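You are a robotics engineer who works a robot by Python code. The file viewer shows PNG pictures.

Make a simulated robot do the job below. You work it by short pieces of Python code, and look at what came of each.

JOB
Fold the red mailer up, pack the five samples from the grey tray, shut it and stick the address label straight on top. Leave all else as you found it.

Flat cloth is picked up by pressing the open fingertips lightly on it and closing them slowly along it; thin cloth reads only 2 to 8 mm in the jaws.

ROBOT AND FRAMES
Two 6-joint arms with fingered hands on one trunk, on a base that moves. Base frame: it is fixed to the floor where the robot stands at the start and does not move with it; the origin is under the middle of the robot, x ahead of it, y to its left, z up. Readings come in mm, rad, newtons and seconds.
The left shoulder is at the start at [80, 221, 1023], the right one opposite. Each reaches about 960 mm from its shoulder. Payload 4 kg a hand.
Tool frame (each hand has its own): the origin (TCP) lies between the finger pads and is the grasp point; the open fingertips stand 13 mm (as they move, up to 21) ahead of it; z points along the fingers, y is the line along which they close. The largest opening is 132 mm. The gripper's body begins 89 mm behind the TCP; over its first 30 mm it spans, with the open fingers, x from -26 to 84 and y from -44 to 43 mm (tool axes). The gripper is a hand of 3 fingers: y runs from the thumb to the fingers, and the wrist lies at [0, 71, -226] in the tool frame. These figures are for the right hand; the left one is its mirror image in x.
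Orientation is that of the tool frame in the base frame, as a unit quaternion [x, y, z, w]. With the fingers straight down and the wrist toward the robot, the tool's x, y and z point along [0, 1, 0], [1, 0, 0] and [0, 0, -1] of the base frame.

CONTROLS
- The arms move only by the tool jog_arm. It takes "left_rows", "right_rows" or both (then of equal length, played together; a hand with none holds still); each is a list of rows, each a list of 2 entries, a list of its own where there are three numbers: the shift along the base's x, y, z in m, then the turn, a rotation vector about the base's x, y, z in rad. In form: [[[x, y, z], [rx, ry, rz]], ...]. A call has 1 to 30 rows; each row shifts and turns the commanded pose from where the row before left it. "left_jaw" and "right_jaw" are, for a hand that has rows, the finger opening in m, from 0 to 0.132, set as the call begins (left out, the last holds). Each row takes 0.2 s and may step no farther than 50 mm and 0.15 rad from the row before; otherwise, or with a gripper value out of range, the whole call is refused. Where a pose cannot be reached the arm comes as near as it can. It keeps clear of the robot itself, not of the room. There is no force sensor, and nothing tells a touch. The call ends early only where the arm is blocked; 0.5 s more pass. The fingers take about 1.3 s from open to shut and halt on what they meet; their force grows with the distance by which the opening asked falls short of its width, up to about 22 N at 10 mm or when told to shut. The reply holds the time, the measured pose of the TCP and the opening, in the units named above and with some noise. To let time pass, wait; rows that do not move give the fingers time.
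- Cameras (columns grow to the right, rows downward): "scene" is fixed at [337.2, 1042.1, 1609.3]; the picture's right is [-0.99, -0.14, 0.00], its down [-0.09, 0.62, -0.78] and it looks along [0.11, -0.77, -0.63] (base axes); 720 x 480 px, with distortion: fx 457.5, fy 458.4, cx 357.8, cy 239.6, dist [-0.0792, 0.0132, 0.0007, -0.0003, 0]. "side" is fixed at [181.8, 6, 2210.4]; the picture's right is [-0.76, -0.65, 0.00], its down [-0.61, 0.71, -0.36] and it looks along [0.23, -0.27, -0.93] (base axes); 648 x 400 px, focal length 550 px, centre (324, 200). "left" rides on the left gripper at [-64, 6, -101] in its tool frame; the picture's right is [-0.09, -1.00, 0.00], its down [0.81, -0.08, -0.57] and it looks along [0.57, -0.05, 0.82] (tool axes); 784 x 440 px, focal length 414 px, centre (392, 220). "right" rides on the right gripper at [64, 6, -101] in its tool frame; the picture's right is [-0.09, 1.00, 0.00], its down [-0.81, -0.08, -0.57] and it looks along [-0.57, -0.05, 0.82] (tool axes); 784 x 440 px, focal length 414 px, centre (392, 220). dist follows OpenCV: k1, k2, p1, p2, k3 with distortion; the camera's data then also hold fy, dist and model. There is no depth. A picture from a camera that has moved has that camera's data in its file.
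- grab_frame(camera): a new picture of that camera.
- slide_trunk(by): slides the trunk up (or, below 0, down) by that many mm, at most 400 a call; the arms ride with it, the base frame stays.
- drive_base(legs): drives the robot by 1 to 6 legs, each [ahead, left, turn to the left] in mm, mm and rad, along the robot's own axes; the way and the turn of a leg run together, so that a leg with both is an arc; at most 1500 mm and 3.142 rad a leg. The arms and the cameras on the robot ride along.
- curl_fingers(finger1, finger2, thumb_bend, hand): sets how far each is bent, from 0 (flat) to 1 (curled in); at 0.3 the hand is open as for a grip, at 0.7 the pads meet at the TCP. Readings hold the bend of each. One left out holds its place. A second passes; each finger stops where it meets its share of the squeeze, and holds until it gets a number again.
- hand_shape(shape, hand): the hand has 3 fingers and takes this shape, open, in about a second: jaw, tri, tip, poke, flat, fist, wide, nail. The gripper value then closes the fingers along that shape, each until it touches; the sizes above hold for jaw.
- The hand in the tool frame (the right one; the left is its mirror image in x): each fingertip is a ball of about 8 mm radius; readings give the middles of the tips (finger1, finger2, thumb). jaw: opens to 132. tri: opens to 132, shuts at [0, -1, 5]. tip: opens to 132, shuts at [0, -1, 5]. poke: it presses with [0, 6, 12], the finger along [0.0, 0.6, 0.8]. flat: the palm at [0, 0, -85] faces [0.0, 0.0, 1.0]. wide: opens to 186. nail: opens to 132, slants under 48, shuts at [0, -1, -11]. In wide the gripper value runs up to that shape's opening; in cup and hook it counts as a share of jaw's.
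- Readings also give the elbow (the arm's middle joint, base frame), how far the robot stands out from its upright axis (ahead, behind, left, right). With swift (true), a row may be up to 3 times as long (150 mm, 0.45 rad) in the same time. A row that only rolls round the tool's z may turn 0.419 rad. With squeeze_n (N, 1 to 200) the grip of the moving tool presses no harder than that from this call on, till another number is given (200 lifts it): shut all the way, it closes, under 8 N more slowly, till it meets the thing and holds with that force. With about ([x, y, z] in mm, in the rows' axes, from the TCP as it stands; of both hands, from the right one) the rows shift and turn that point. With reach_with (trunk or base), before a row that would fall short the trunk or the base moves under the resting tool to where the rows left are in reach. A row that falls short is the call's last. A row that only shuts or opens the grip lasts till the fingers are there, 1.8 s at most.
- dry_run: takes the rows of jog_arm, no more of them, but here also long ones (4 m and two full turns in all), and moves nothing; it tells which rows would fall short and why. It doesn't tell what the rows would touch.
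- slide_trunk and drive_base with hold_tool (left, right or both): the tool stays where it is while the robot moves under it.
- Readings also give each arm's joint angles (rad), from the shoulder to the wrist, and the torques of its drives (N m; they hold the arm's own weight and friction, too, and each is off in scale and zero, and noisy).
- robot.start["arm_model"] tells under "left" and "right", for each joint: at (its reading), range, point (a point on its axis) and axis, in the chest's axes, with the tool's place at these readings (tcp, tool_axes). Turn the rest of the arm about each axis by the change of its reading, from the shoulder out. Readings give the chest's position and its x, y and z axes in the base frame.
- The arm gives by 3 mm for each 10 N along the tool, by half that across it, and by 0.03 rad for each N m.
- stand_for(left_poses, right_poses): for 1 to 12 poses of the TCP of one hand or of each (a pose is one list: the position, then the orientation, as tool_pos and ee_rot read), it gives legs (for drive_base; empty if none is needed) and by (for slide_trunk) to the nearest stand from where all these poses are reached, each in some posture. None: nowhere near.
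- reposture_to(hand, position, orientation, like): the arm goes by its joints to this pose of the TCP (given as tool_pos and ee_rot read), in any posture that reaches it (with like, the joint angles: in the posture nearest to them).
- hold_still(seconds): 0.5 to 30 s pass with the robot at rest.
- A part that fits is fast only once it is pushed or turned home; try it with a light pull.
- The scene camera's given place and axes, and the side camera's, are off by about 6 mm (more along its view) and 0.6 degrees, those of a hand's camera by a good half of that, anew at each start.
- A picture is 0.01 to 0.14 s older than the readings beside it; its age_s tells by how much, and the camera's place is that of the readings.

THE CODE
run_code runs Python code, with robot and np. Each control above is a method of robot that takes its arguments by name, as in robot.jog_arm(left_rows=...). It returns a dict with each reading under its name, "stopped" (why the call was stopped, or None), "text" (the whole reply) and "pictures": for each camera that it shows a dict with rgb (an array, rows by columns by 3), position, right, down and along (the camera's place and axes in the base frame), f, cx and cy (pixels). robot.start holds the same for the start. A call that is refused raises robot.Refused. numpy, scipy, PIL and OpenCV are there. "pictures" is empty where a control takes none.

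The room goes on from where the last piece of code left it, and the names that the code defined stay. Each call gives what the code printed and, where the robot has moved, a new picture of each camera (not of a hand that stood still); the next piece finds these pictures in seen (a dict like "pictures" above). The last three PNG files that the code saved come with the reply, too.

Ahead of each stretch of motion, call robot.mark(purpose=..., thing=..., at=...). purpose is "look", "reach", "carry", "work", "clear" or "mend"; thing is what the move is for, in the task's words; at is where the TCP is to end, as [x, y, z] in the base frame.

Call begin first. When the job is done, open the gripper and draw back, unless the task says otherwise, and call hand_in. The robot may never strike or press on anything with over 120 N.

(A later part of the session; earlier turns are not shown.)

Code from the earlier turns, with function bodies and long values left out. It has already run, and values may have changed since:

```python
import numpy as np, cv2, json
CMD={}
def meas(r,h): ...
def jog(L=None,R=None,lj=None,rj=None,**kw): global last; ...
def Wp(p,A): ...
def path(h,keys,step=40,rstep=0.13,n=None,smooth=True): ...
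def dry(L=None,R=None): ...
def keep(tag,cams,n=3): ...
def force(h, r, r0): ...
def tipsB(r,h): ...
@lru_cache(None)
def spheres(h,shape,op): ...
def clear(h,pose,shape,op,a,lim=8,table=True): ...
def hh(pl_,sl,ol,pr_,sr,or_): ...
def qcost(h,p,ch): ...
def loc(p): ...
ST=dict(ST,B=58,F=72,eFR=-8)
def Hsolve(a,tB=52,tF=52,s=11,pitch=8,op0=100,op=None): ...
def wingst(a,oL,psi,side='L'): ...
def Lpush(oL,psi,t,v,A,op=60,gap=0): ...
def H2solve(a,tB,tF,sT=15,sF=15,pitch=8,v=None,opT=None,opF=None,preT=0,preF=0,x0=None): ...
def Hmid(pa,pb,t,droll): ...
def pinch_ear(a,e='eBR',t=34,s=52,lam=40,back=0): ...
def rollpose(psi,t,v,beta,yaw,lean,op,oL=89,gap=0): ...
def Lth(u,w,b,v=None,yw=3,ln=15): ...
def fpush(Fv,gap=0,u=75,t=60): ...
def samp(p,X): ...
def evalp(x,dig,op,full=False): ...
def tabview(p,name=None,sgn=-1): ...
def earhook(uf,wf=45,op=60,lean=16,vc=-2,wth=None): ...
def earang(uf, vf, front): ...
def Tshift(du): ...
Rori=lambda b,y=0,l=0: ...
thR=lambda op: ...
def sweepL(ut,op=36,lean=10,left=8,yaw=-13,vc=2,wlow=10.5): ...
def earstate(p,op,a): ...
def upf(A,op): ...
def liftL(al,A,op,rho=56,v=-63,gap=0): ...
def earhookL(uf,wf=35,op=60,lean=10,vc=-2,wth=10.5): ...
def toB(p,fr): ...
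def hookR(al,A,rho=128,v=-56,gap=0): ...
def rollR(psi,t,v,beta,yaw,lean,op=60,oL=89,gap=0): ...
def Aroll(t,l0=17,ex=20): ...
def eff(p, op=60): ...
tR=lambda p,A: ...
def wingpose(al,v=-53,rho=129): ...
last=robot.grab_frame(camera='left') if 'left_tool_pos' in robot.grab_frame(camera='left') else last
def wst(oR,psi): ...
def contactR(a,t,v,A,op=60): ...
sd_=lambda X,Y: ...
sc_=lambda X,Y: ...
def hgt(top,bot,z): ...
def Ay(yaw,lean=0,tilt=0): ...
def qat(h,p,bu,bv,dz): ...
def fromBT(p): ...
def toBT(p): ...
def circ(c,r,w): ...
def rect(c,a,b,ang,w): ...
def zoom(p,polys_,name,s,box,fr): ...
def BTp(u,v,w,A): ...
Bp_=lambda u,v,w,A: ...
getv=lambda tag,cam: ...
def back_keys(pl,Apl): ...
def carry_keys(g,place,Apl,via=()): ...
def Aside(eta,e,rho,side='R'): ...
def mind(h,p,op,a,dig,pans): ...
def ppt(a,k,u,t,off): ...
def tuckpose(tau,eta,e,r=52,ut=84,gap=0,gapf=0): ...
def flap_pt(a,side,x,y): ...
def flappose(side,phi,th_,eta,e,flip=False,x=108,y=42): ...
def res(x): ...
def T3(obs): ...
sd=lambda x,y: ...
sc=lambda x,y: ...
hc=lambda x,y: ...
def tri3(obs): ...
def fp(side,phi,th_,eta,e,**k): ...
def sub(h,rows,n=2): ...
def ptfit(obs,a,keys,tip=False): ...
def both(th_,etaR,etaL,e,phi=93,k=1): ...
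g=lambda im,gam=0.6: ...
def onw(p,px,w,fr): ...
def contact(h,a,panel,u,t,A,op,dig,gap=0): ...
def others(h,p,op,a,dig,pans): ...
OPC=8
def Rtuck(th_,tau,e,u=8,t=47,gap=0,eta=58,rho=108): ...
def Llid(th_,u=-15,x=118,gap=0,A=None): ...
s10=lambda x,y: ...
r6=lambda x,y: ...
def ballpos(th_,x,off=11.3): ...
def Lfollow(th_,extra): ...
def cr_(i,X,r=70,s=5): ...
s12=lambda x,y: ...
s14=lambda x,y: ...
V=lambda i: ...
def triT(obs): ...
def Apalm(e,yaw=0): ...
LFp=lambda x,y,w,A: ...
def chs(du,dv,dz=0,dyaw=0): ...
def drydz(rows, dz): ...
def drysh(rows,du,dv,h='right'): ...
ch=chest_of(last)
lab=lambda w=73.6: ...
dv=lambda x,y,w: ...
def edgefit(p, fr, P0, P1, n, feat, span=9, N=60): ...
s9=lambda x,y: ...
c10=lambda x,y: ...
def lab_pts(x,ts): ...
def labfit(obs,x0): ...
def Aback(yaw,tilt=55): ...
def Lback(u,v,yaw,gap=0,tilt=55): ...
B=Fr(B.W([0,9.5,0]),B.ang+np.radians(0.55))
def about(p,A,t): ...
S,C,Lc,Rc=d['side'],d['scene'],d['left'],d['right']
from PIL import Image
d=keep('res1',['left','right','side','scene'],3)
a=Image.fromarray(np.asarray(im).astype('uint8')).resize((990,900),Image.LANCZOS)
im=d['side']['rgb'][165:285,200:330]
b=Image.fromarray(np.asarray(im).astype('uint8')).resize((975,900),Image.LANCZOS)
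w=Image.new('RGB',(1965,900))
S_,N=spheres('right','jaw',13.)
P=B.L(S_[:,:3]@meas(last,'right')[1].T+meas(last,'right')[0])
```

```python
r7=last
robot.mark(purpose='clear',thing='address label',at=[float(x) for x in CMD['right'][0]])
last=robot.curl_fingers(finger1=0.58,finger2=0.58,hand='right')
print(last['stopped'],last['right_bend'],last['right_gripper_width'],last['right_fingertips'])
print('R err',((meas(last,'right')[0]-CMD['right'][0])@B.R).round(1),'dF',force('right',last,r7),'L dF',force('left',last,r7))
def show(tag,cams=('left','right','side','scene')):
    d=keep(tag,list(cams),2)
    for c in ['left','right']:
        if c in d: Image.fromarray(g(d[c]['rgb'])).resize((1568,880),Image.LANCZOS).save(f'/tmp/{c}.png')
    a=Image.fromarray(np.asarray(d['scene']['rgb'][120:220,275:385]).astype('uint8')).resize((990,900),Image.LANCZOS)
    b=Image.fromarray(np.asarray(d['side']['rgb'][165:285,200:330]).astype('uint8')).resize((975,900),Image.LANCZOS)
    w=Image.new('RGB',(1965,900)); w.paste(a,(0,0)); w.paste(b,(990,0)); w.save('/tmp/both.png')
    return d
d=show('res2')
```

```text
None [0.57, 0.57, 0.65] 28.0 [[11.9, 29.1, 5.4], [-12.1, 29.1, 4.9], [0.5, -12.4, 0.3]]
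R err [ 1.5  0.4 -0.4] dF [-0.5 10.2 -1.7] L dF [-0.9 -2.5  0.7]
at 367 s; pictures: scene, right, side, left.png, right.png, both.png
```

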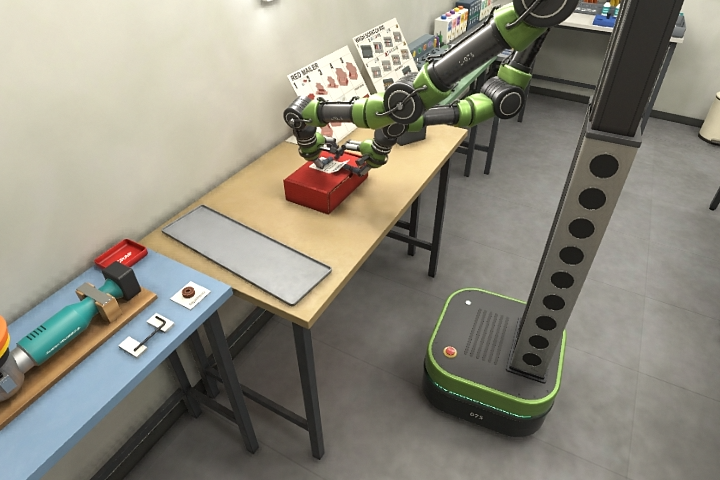

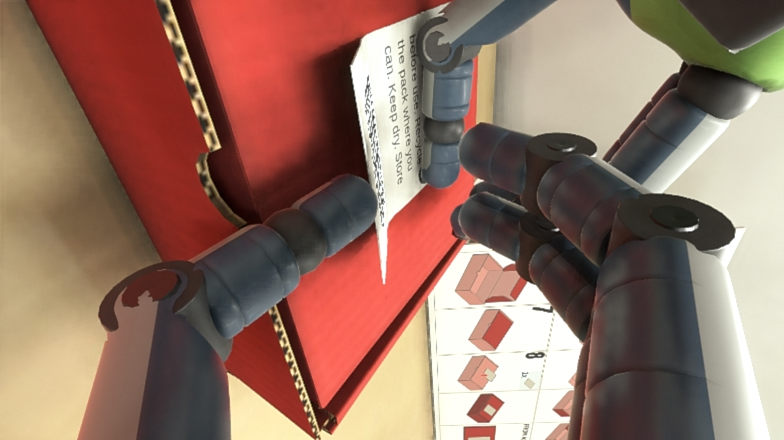

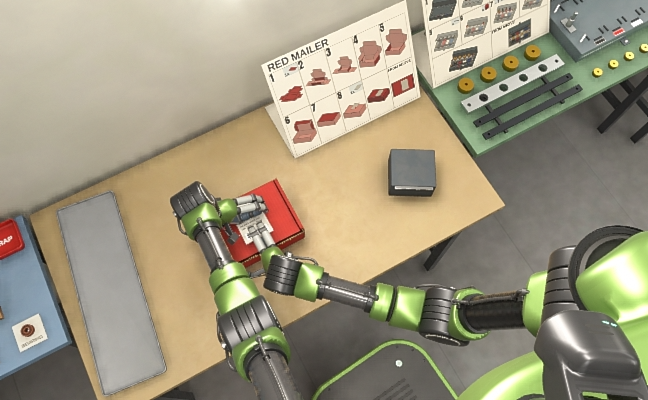

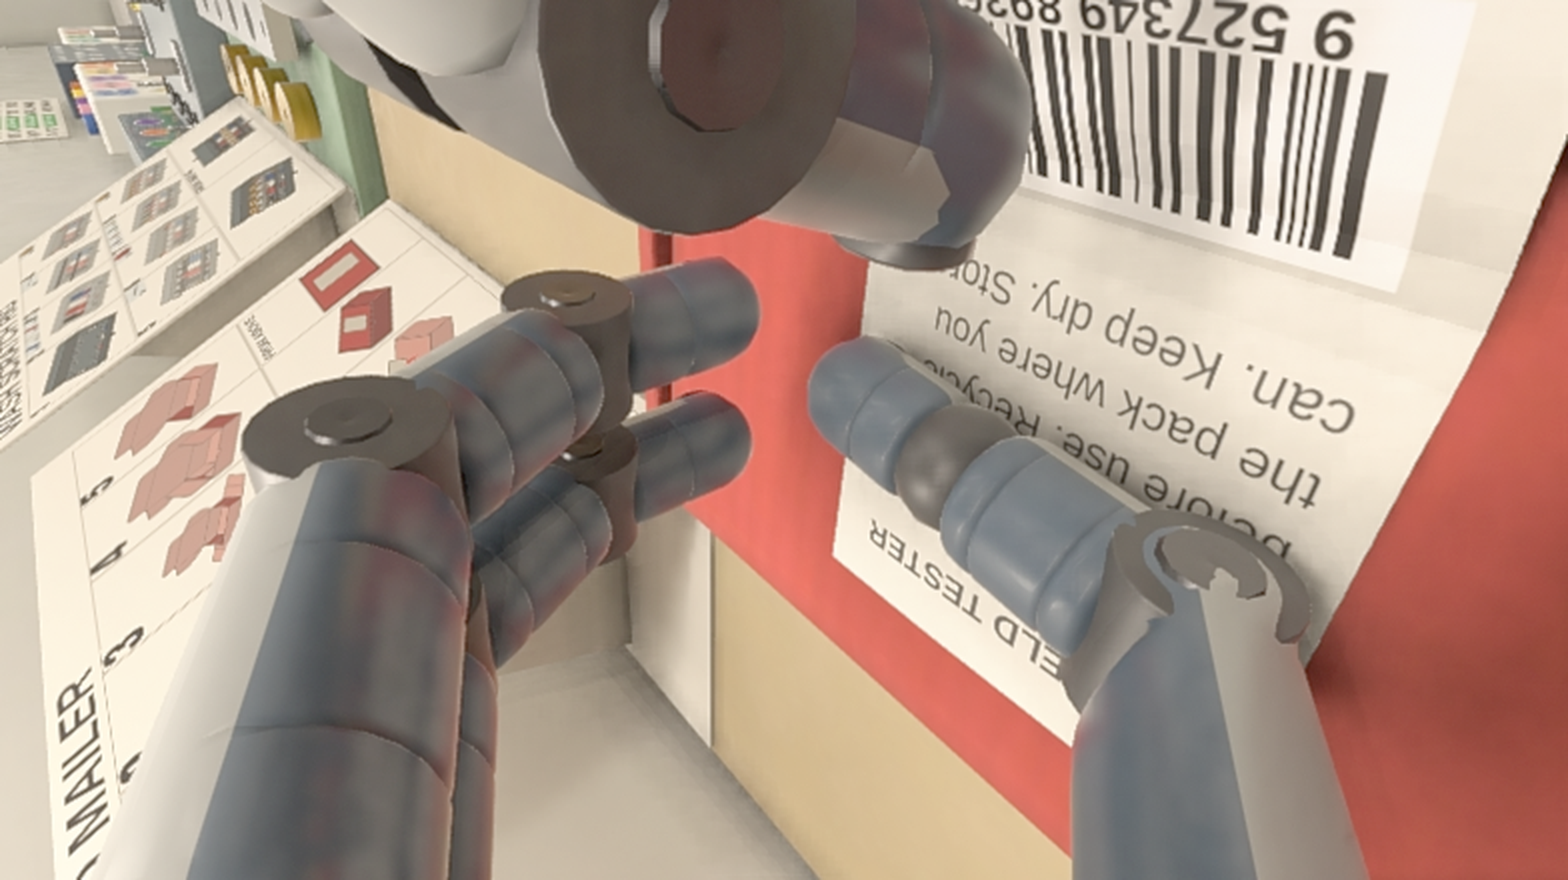

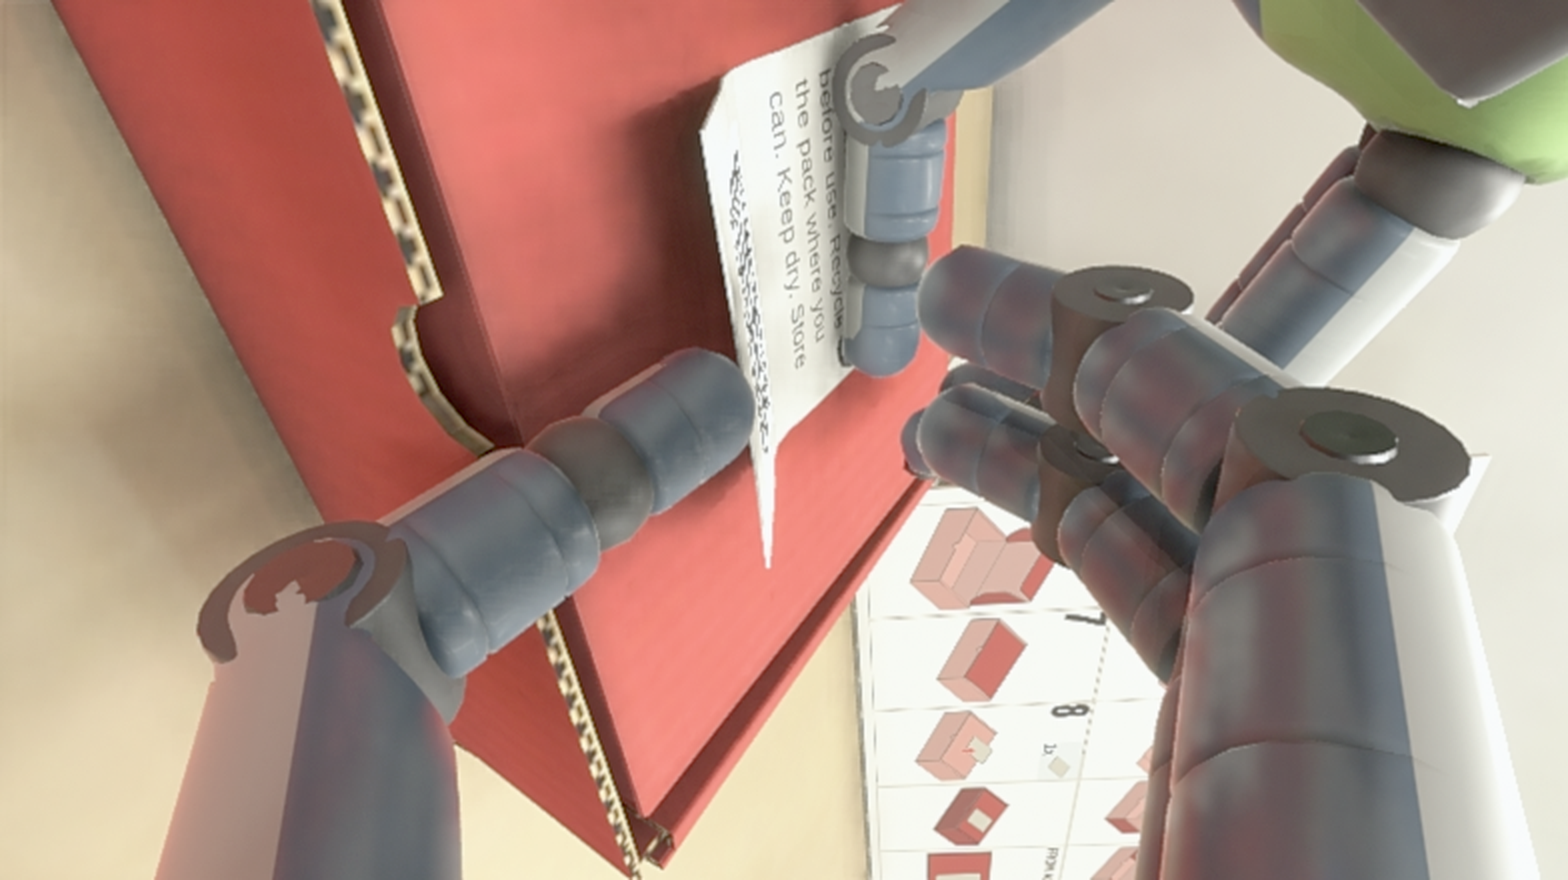

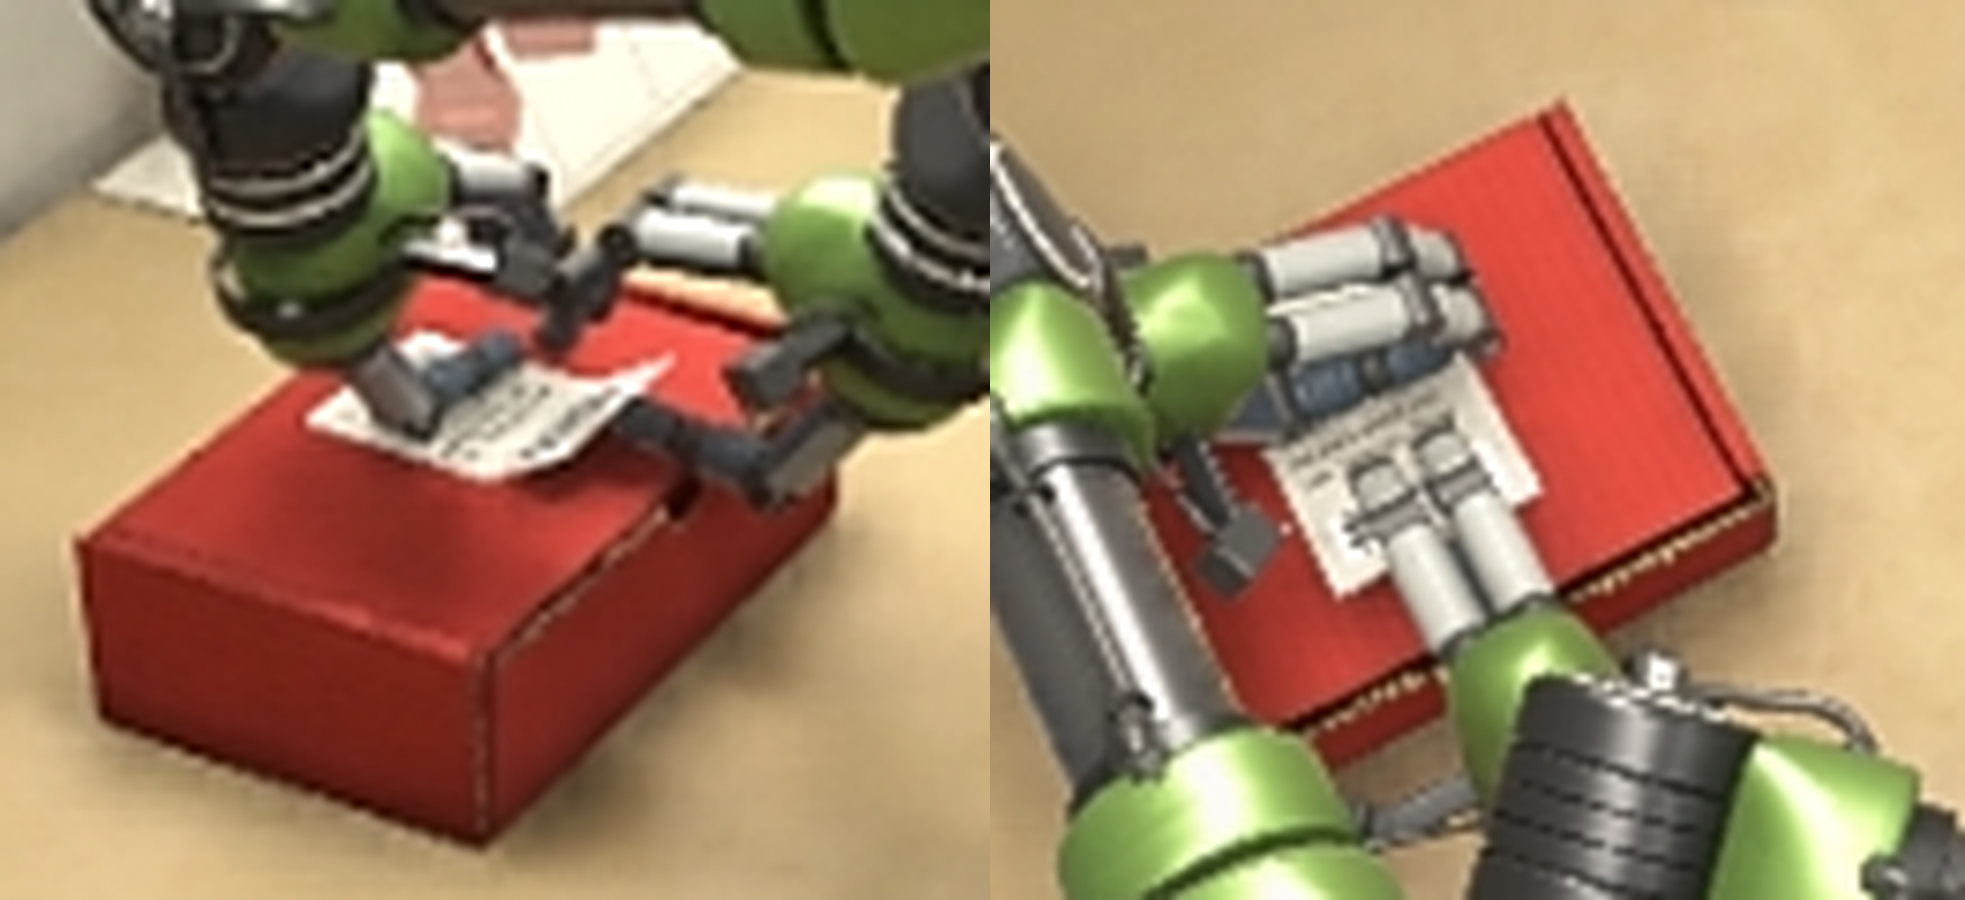

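```python
r8=last
p0,A0=loc(CMD['right'])
Rr=path('right',[(p0+[0,-11,0.5],A0)],step=6)
dry(None,Rr)
robot.mark(purpose='clear',thing='address label',at=[float(x) for x in Rr[-1][0]])
jog(None,Rr)
print(last['right_bend'],last['right_fingertips'],'dF',force('right',last,r8),'L dF',force('left',last,r8))
d=show('res3')
```

```text
dry: every row is in reach
right n 2 at [ 14.4 -65.2 103.4] err [0.2 0.9 0.1] rot err [0.002, -0.003, -0.003] w 28.3
["right joints allow a turn about the tool's z of: [1.571, -4.189]"]
[0.57, 0.57, 0.65] [[11.9, 29.1, 5.4], [-12.1, 29.1, 4.9], [0.5, -12.4, 0.3]] dF [ 0.5 -1.5  0.6] L dF [-0.1  0.4 -0.4]
at 368 s; pictures: scene, right, side, left.png, right.png, both.png
```

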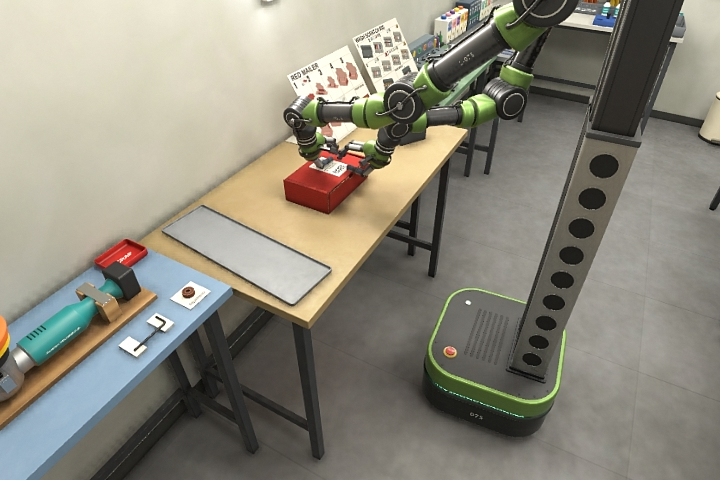

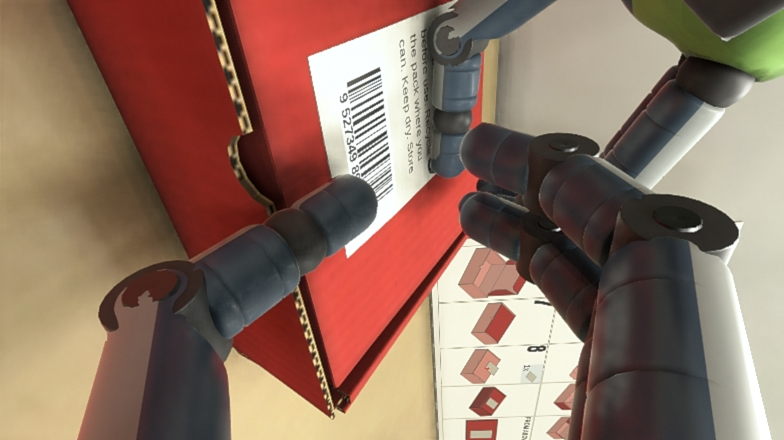

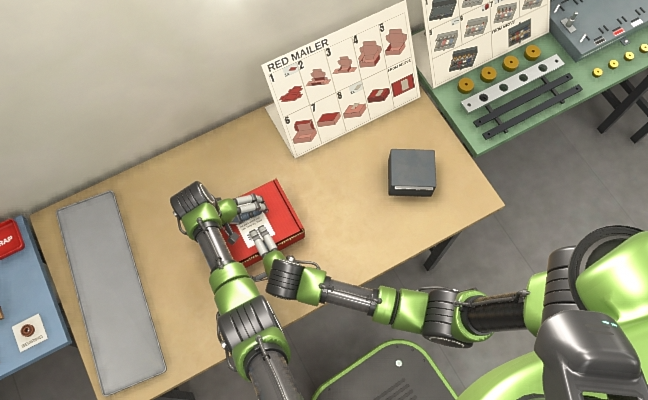

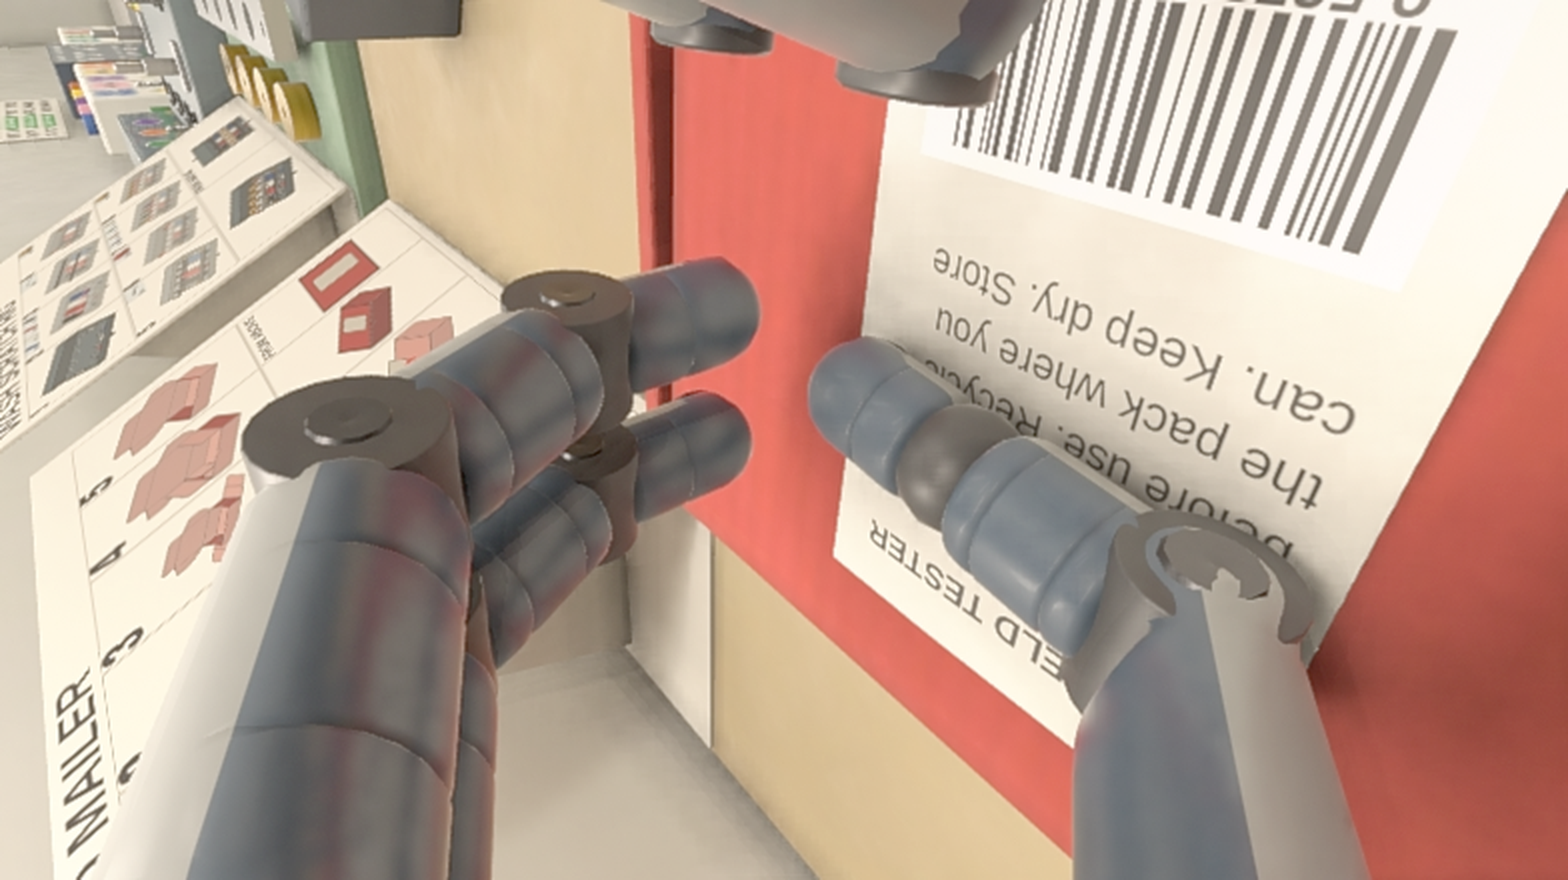

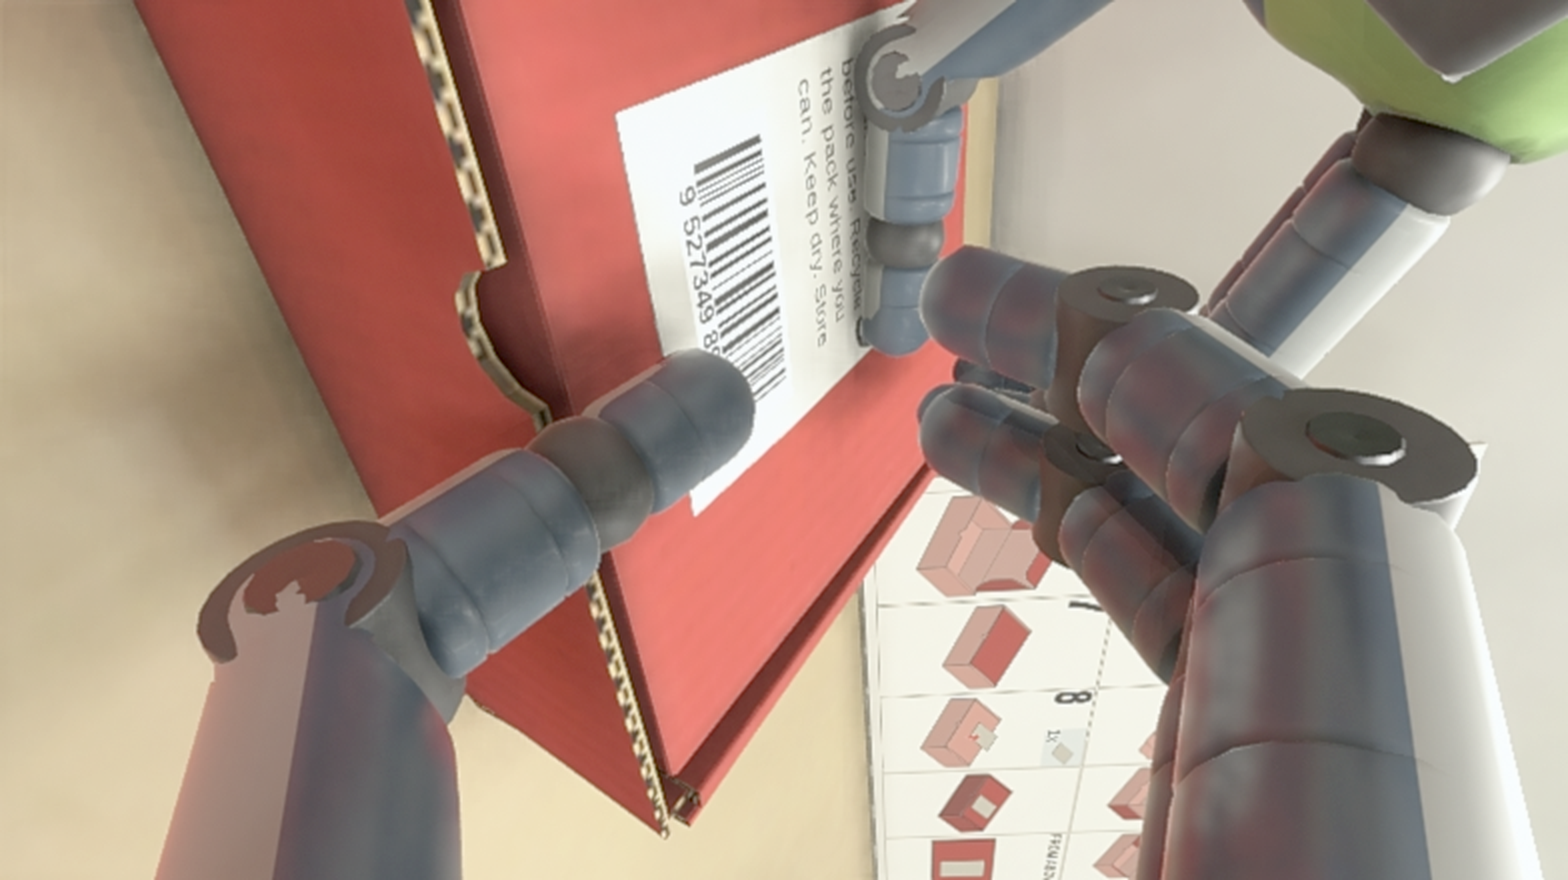

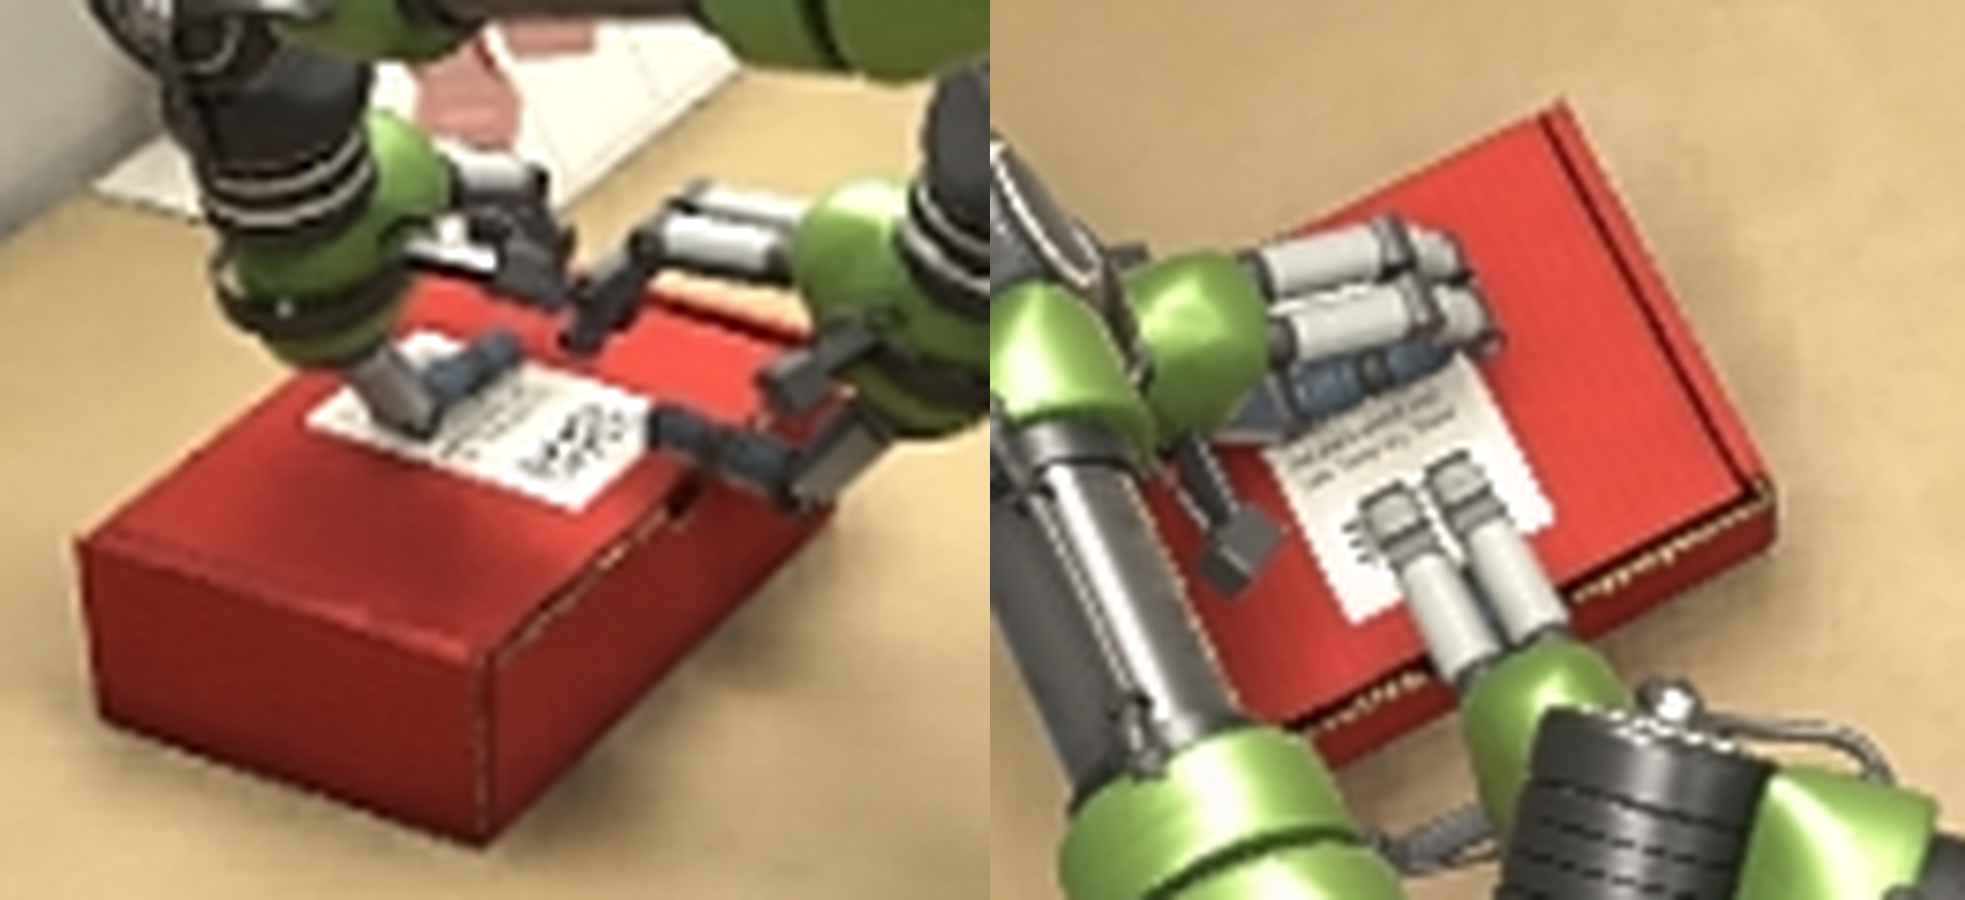

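```python
print(loc(CMD['left'])[0], loc(meas(last,'left'))[0])
for gp in [0,-3,-4.5,-6]:
    print(gp,Lback(42,13.5,-4,gp,52.5)[0].round(1))
for v,yaw in [(46,-4),(46,0),(46,4),(46,8),(23,-2),(0,-4),(-23,-4),(-46,-4),(-46,0)]:
    p=Lback(42,v,yaw,-4.5,52.5)
    print(v,yaw,p[0].round(1),qcost('left',Wp(*p),ch), clear('left',p,'jaw',OPC,ST,10))
pR,AR=loc(CMD['right'])
for q in [(60,-150,160),(120,-190,190),(150,-210,200)]:
    print(q,qcost('right',Wp(np.array(q,float),AR),ch),hh(Wp(*Lback(42,-46,-4,0,52.5)),'jaw',8,Wp(np.array(q,float),AR),'jaw',70))
```

```text
[47.5  13.36 90.99] [47.32 13.57 97.99]
0 [46.8 13.6 97.3]
-3 [46.8 13.6 94.3]
-4.5 [46.8 13.7 92.8]
-6 [46.8 13.7 91.3]
46 -4 [46.8 46.2 93.6] (np.float64(80154.65254057235), array([ -66.39,  105.2 ,   20.69,   10.54, -135.59, -136.87])) {'thp/lid-': 5, 'thm/lid-': -3, 'thd/lid-': -3, 'thT/lid-': -3}
46 0 [46.8 46.5 93.6] (np.float64(77272.1078688619), array([ -65.94,  105.33,   20.69,   11.33, -135.18, -132.83])) {'thp/lid-': 5, 'thm/lid-': -3, 'thd/lid-': -3, 'thT/lid-': -3}
46 4 [46.8 46.9 93.5] (np.float64(74230.63337069067), array([ -65.5 ,  105.48,   20.69,   12.07, -134.74, -128.8 ])) {'thp/lid-': 5, 'thm/lid-': -3, 'thd/lid-': -3, 'thT/lid-': -3}
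46 8 [46.8 47.2 93.5] (np.float64(71054.0937694363), array([ -65.08,  105.64,   20.69,   12.76, -134.28, -124.8 ])) {'thp/lid-': 6, 'thm/lid-': -3, 'thd/lid-': -3, 'thT/lid-': -3}
23 -2 [46.8 23.4 93. ] (np.float64(71422.32426347701), array([ -65.03,  105.59,   20.69,   10.75, -135.89, -136.04])) {'thp/lid-': 5, 'thm/lid-': -3, 'thd/lid-': -3, 'thT/lid-': -3}
0 -4 [46.8  0.2 92.4] (np.float64(65865.7942395961), array([ -64.1 ,  105.85,   20.69,   10.12, -136.57, -139.32])) {'thp/lid-': 5, 'thm/lid-': -3, 'thd/lid-': -3, 'thT/lid-': -3}
-23 -4 [ 46.8 -22.8  91.8] (np.float64(59525.03721558446), array([ -62.9 ,  106.18,   20.69,    9.89, -137.06, -140.63])) {'thp/lid-': 5, 'thm/lid-': -3, 'thd/lid-': -3, 'thT/lid-': -3}
-46 -4 [ 46.8 -45.8  91.2] (np.float64(53691.78174191401), array([ -61.65,  106.51,   20.69,    9.64, -137.55, -141.99])) {'thp/lid-': 5, 'thm/lid-': -3, 'thd/lid-': -3, 'thT/lid-': -3}
-46 0 [ 46.8 -45.5  91.2] (np.float64(51620.60294924625), array([ -61.14,  106.64,   20.69,   10.52, -137.2 , -137.93])) {'thp/lid-': 5, 'thm/lid-': -3, 'thd/lid-': -3, 'thT/lid-': -3}
(60, -150, 160) (np.float64(2787.3274631420645), array([  -0.43,  104.67,   75.83, -117.53, -160.8 ,   -1.49])) (65, 'f1p', 'f1T')
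(120, -190, 190) (np.float64(2575.5236848789436), array([ -10.51,  109.41,   74.13, -133.7 , -158.75,   -7.99])) (136, 'f1m', 'f1T')
(150, -210, 200) (np.float64(2479.5300488919283), array([ -16.12,  111.06,   73.41, -140.19, -157.79,   -8.95])) (170, 'f1m', 'f1T')
at 368 s; pictures: none, as the robot has not moved
```

```python
def hop(v,yaw,gap,dwell=2,lift=9):
    p0,A0=loc(CMD['left']); v0=p0[1]
    tgt=Lback(42,v,yaw,gap,52.5); up1=Lback(42,v,yaw,lift,52.5)
    up0=(np.r_[p0[:2],Lback(42,v0,yaw,lift-2,52.5)[0][2]],A0)
    near=Lback(42,v,yaw,1,52.5)
    rows=[Wp(*up0),Wp(*up1),Wp(*near),Wp(*tgt)]+[Wp(*tgt)]*dwell
    return rows
Lr=hop(46,1,-6.3)
pR,AR=loc(CMD['right'])
Rr=path('right',[(pR+[4,-22,14],AR),(np.array([60,-150,160.]),AR),(np.array([120,-195,195.]),AR)],step=40,n=len(Lr))
for l,r in zip(Lr,Rr): print(loc(l)[0].round(1),loc(r)[0].round(1),hh(l,'jaw',8,r,'jaw',45),clear('right',loc(r),'jaw',10,ST,6))
ok=dry(Lr,Rr)
```

```text
[ 47.5  13.4 104.2] [ 20.2 -92.8 120.4] (31, 'cam', 'f1d') {}
[ 46.8  46.2 107.1] [  34.8 -117.   137. ] (69, 'cam', 'f1T') {}
[46.8 46.5 99.1] [  51.8 -139.9  152.9] (96, 'cam', 'f1T') {}
[46.8 46.6 91.8] [  70.9 -161.4  168.2] (128, 'cam', 'f1T') {}
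[46.8 46.6 91.8] [  94.2 -179.6  182.3] (159, 'cam', 'f1T') {}
[46.8 46.6 91.8] [ 120. -195.  195.] (190, 'cam', 'f1T') {}
dry: every row is in reach
at 368 s; pictures: scene, side
```

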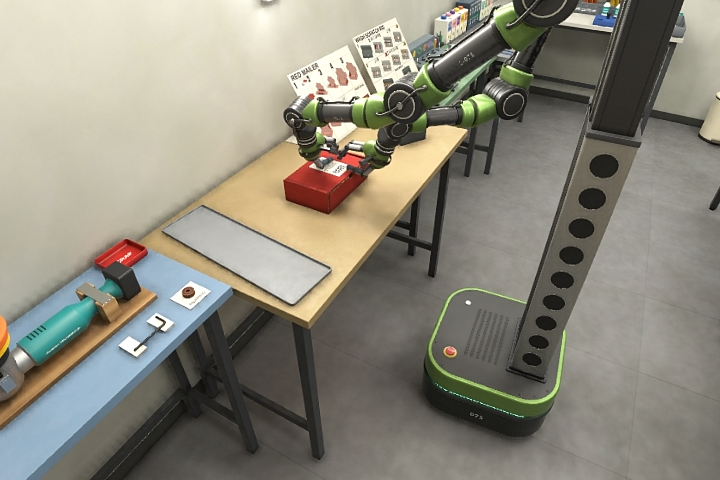

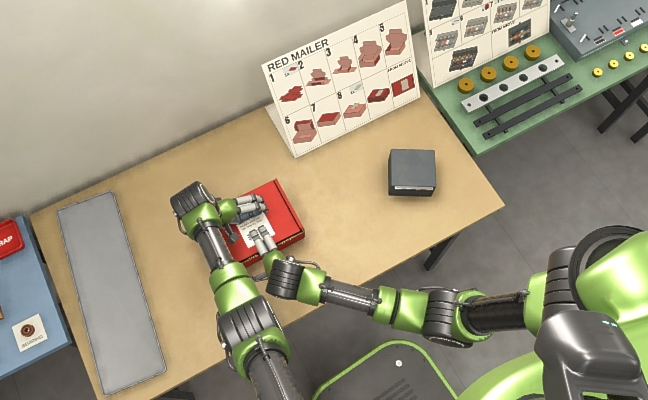

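```python
def hop(v,yaw,gap,dwell=1,lift=15):
    p0,A0=loc(CMD['left']); v0=p0[1]
    tgt=Lback(42,v,yaw,gap,52.5); up1=Lback(42,v,yaw,lift-3,52.5)
    up0=(np.r_[p0[:2],Lback(42,v0,yaw,lift,52.5)[0][2]],A0)
    near=Lback(42,v,yaw,2,52.5)
    return [Wp(*up0),Wp(*up1),Wp(*near),Wp(*tgt)]+[Wp(*tgt)]*dwell
Lr=hop(46,1,-6.3,dwell=2)
if dry(Lr,Rr):
    robot.mark(purpose='work',thing='address label',at=[float(x) for x in Lr[-1][0]])
    r9=last
    jog(Lr,Rr)
    print('L dF',force('left',last,r9),last['left_fingertips'])
    d=show('res4')
```

```text
dry: every row is in reach
left n 6 at [46.7 47.4 95.6] err [-0.1  0.8  3.8] rot err [-0.0, 0.019, 0.004] w 8.2
right n 6 at [ 121.2 -194.5  191.8] err [ 1.2  0.5 -3.2] rot err [-0.0, -0.002, -0.006] w 28.3
["left joints allow a turn about the tool's z of: [0.0, 0.0]", "right joints allow a turn about the tool's z of: [1.745, -4.014]"]
L dF [ 0.1 -0.1  4.1] [[-12.8, 12.4, 4.4], [12.5, 12.4, 5.0], [-0.4, -9.1, 3.0]]
at 370 s; pictures: scene, right, left, side, left.png, right.png, both.png
```

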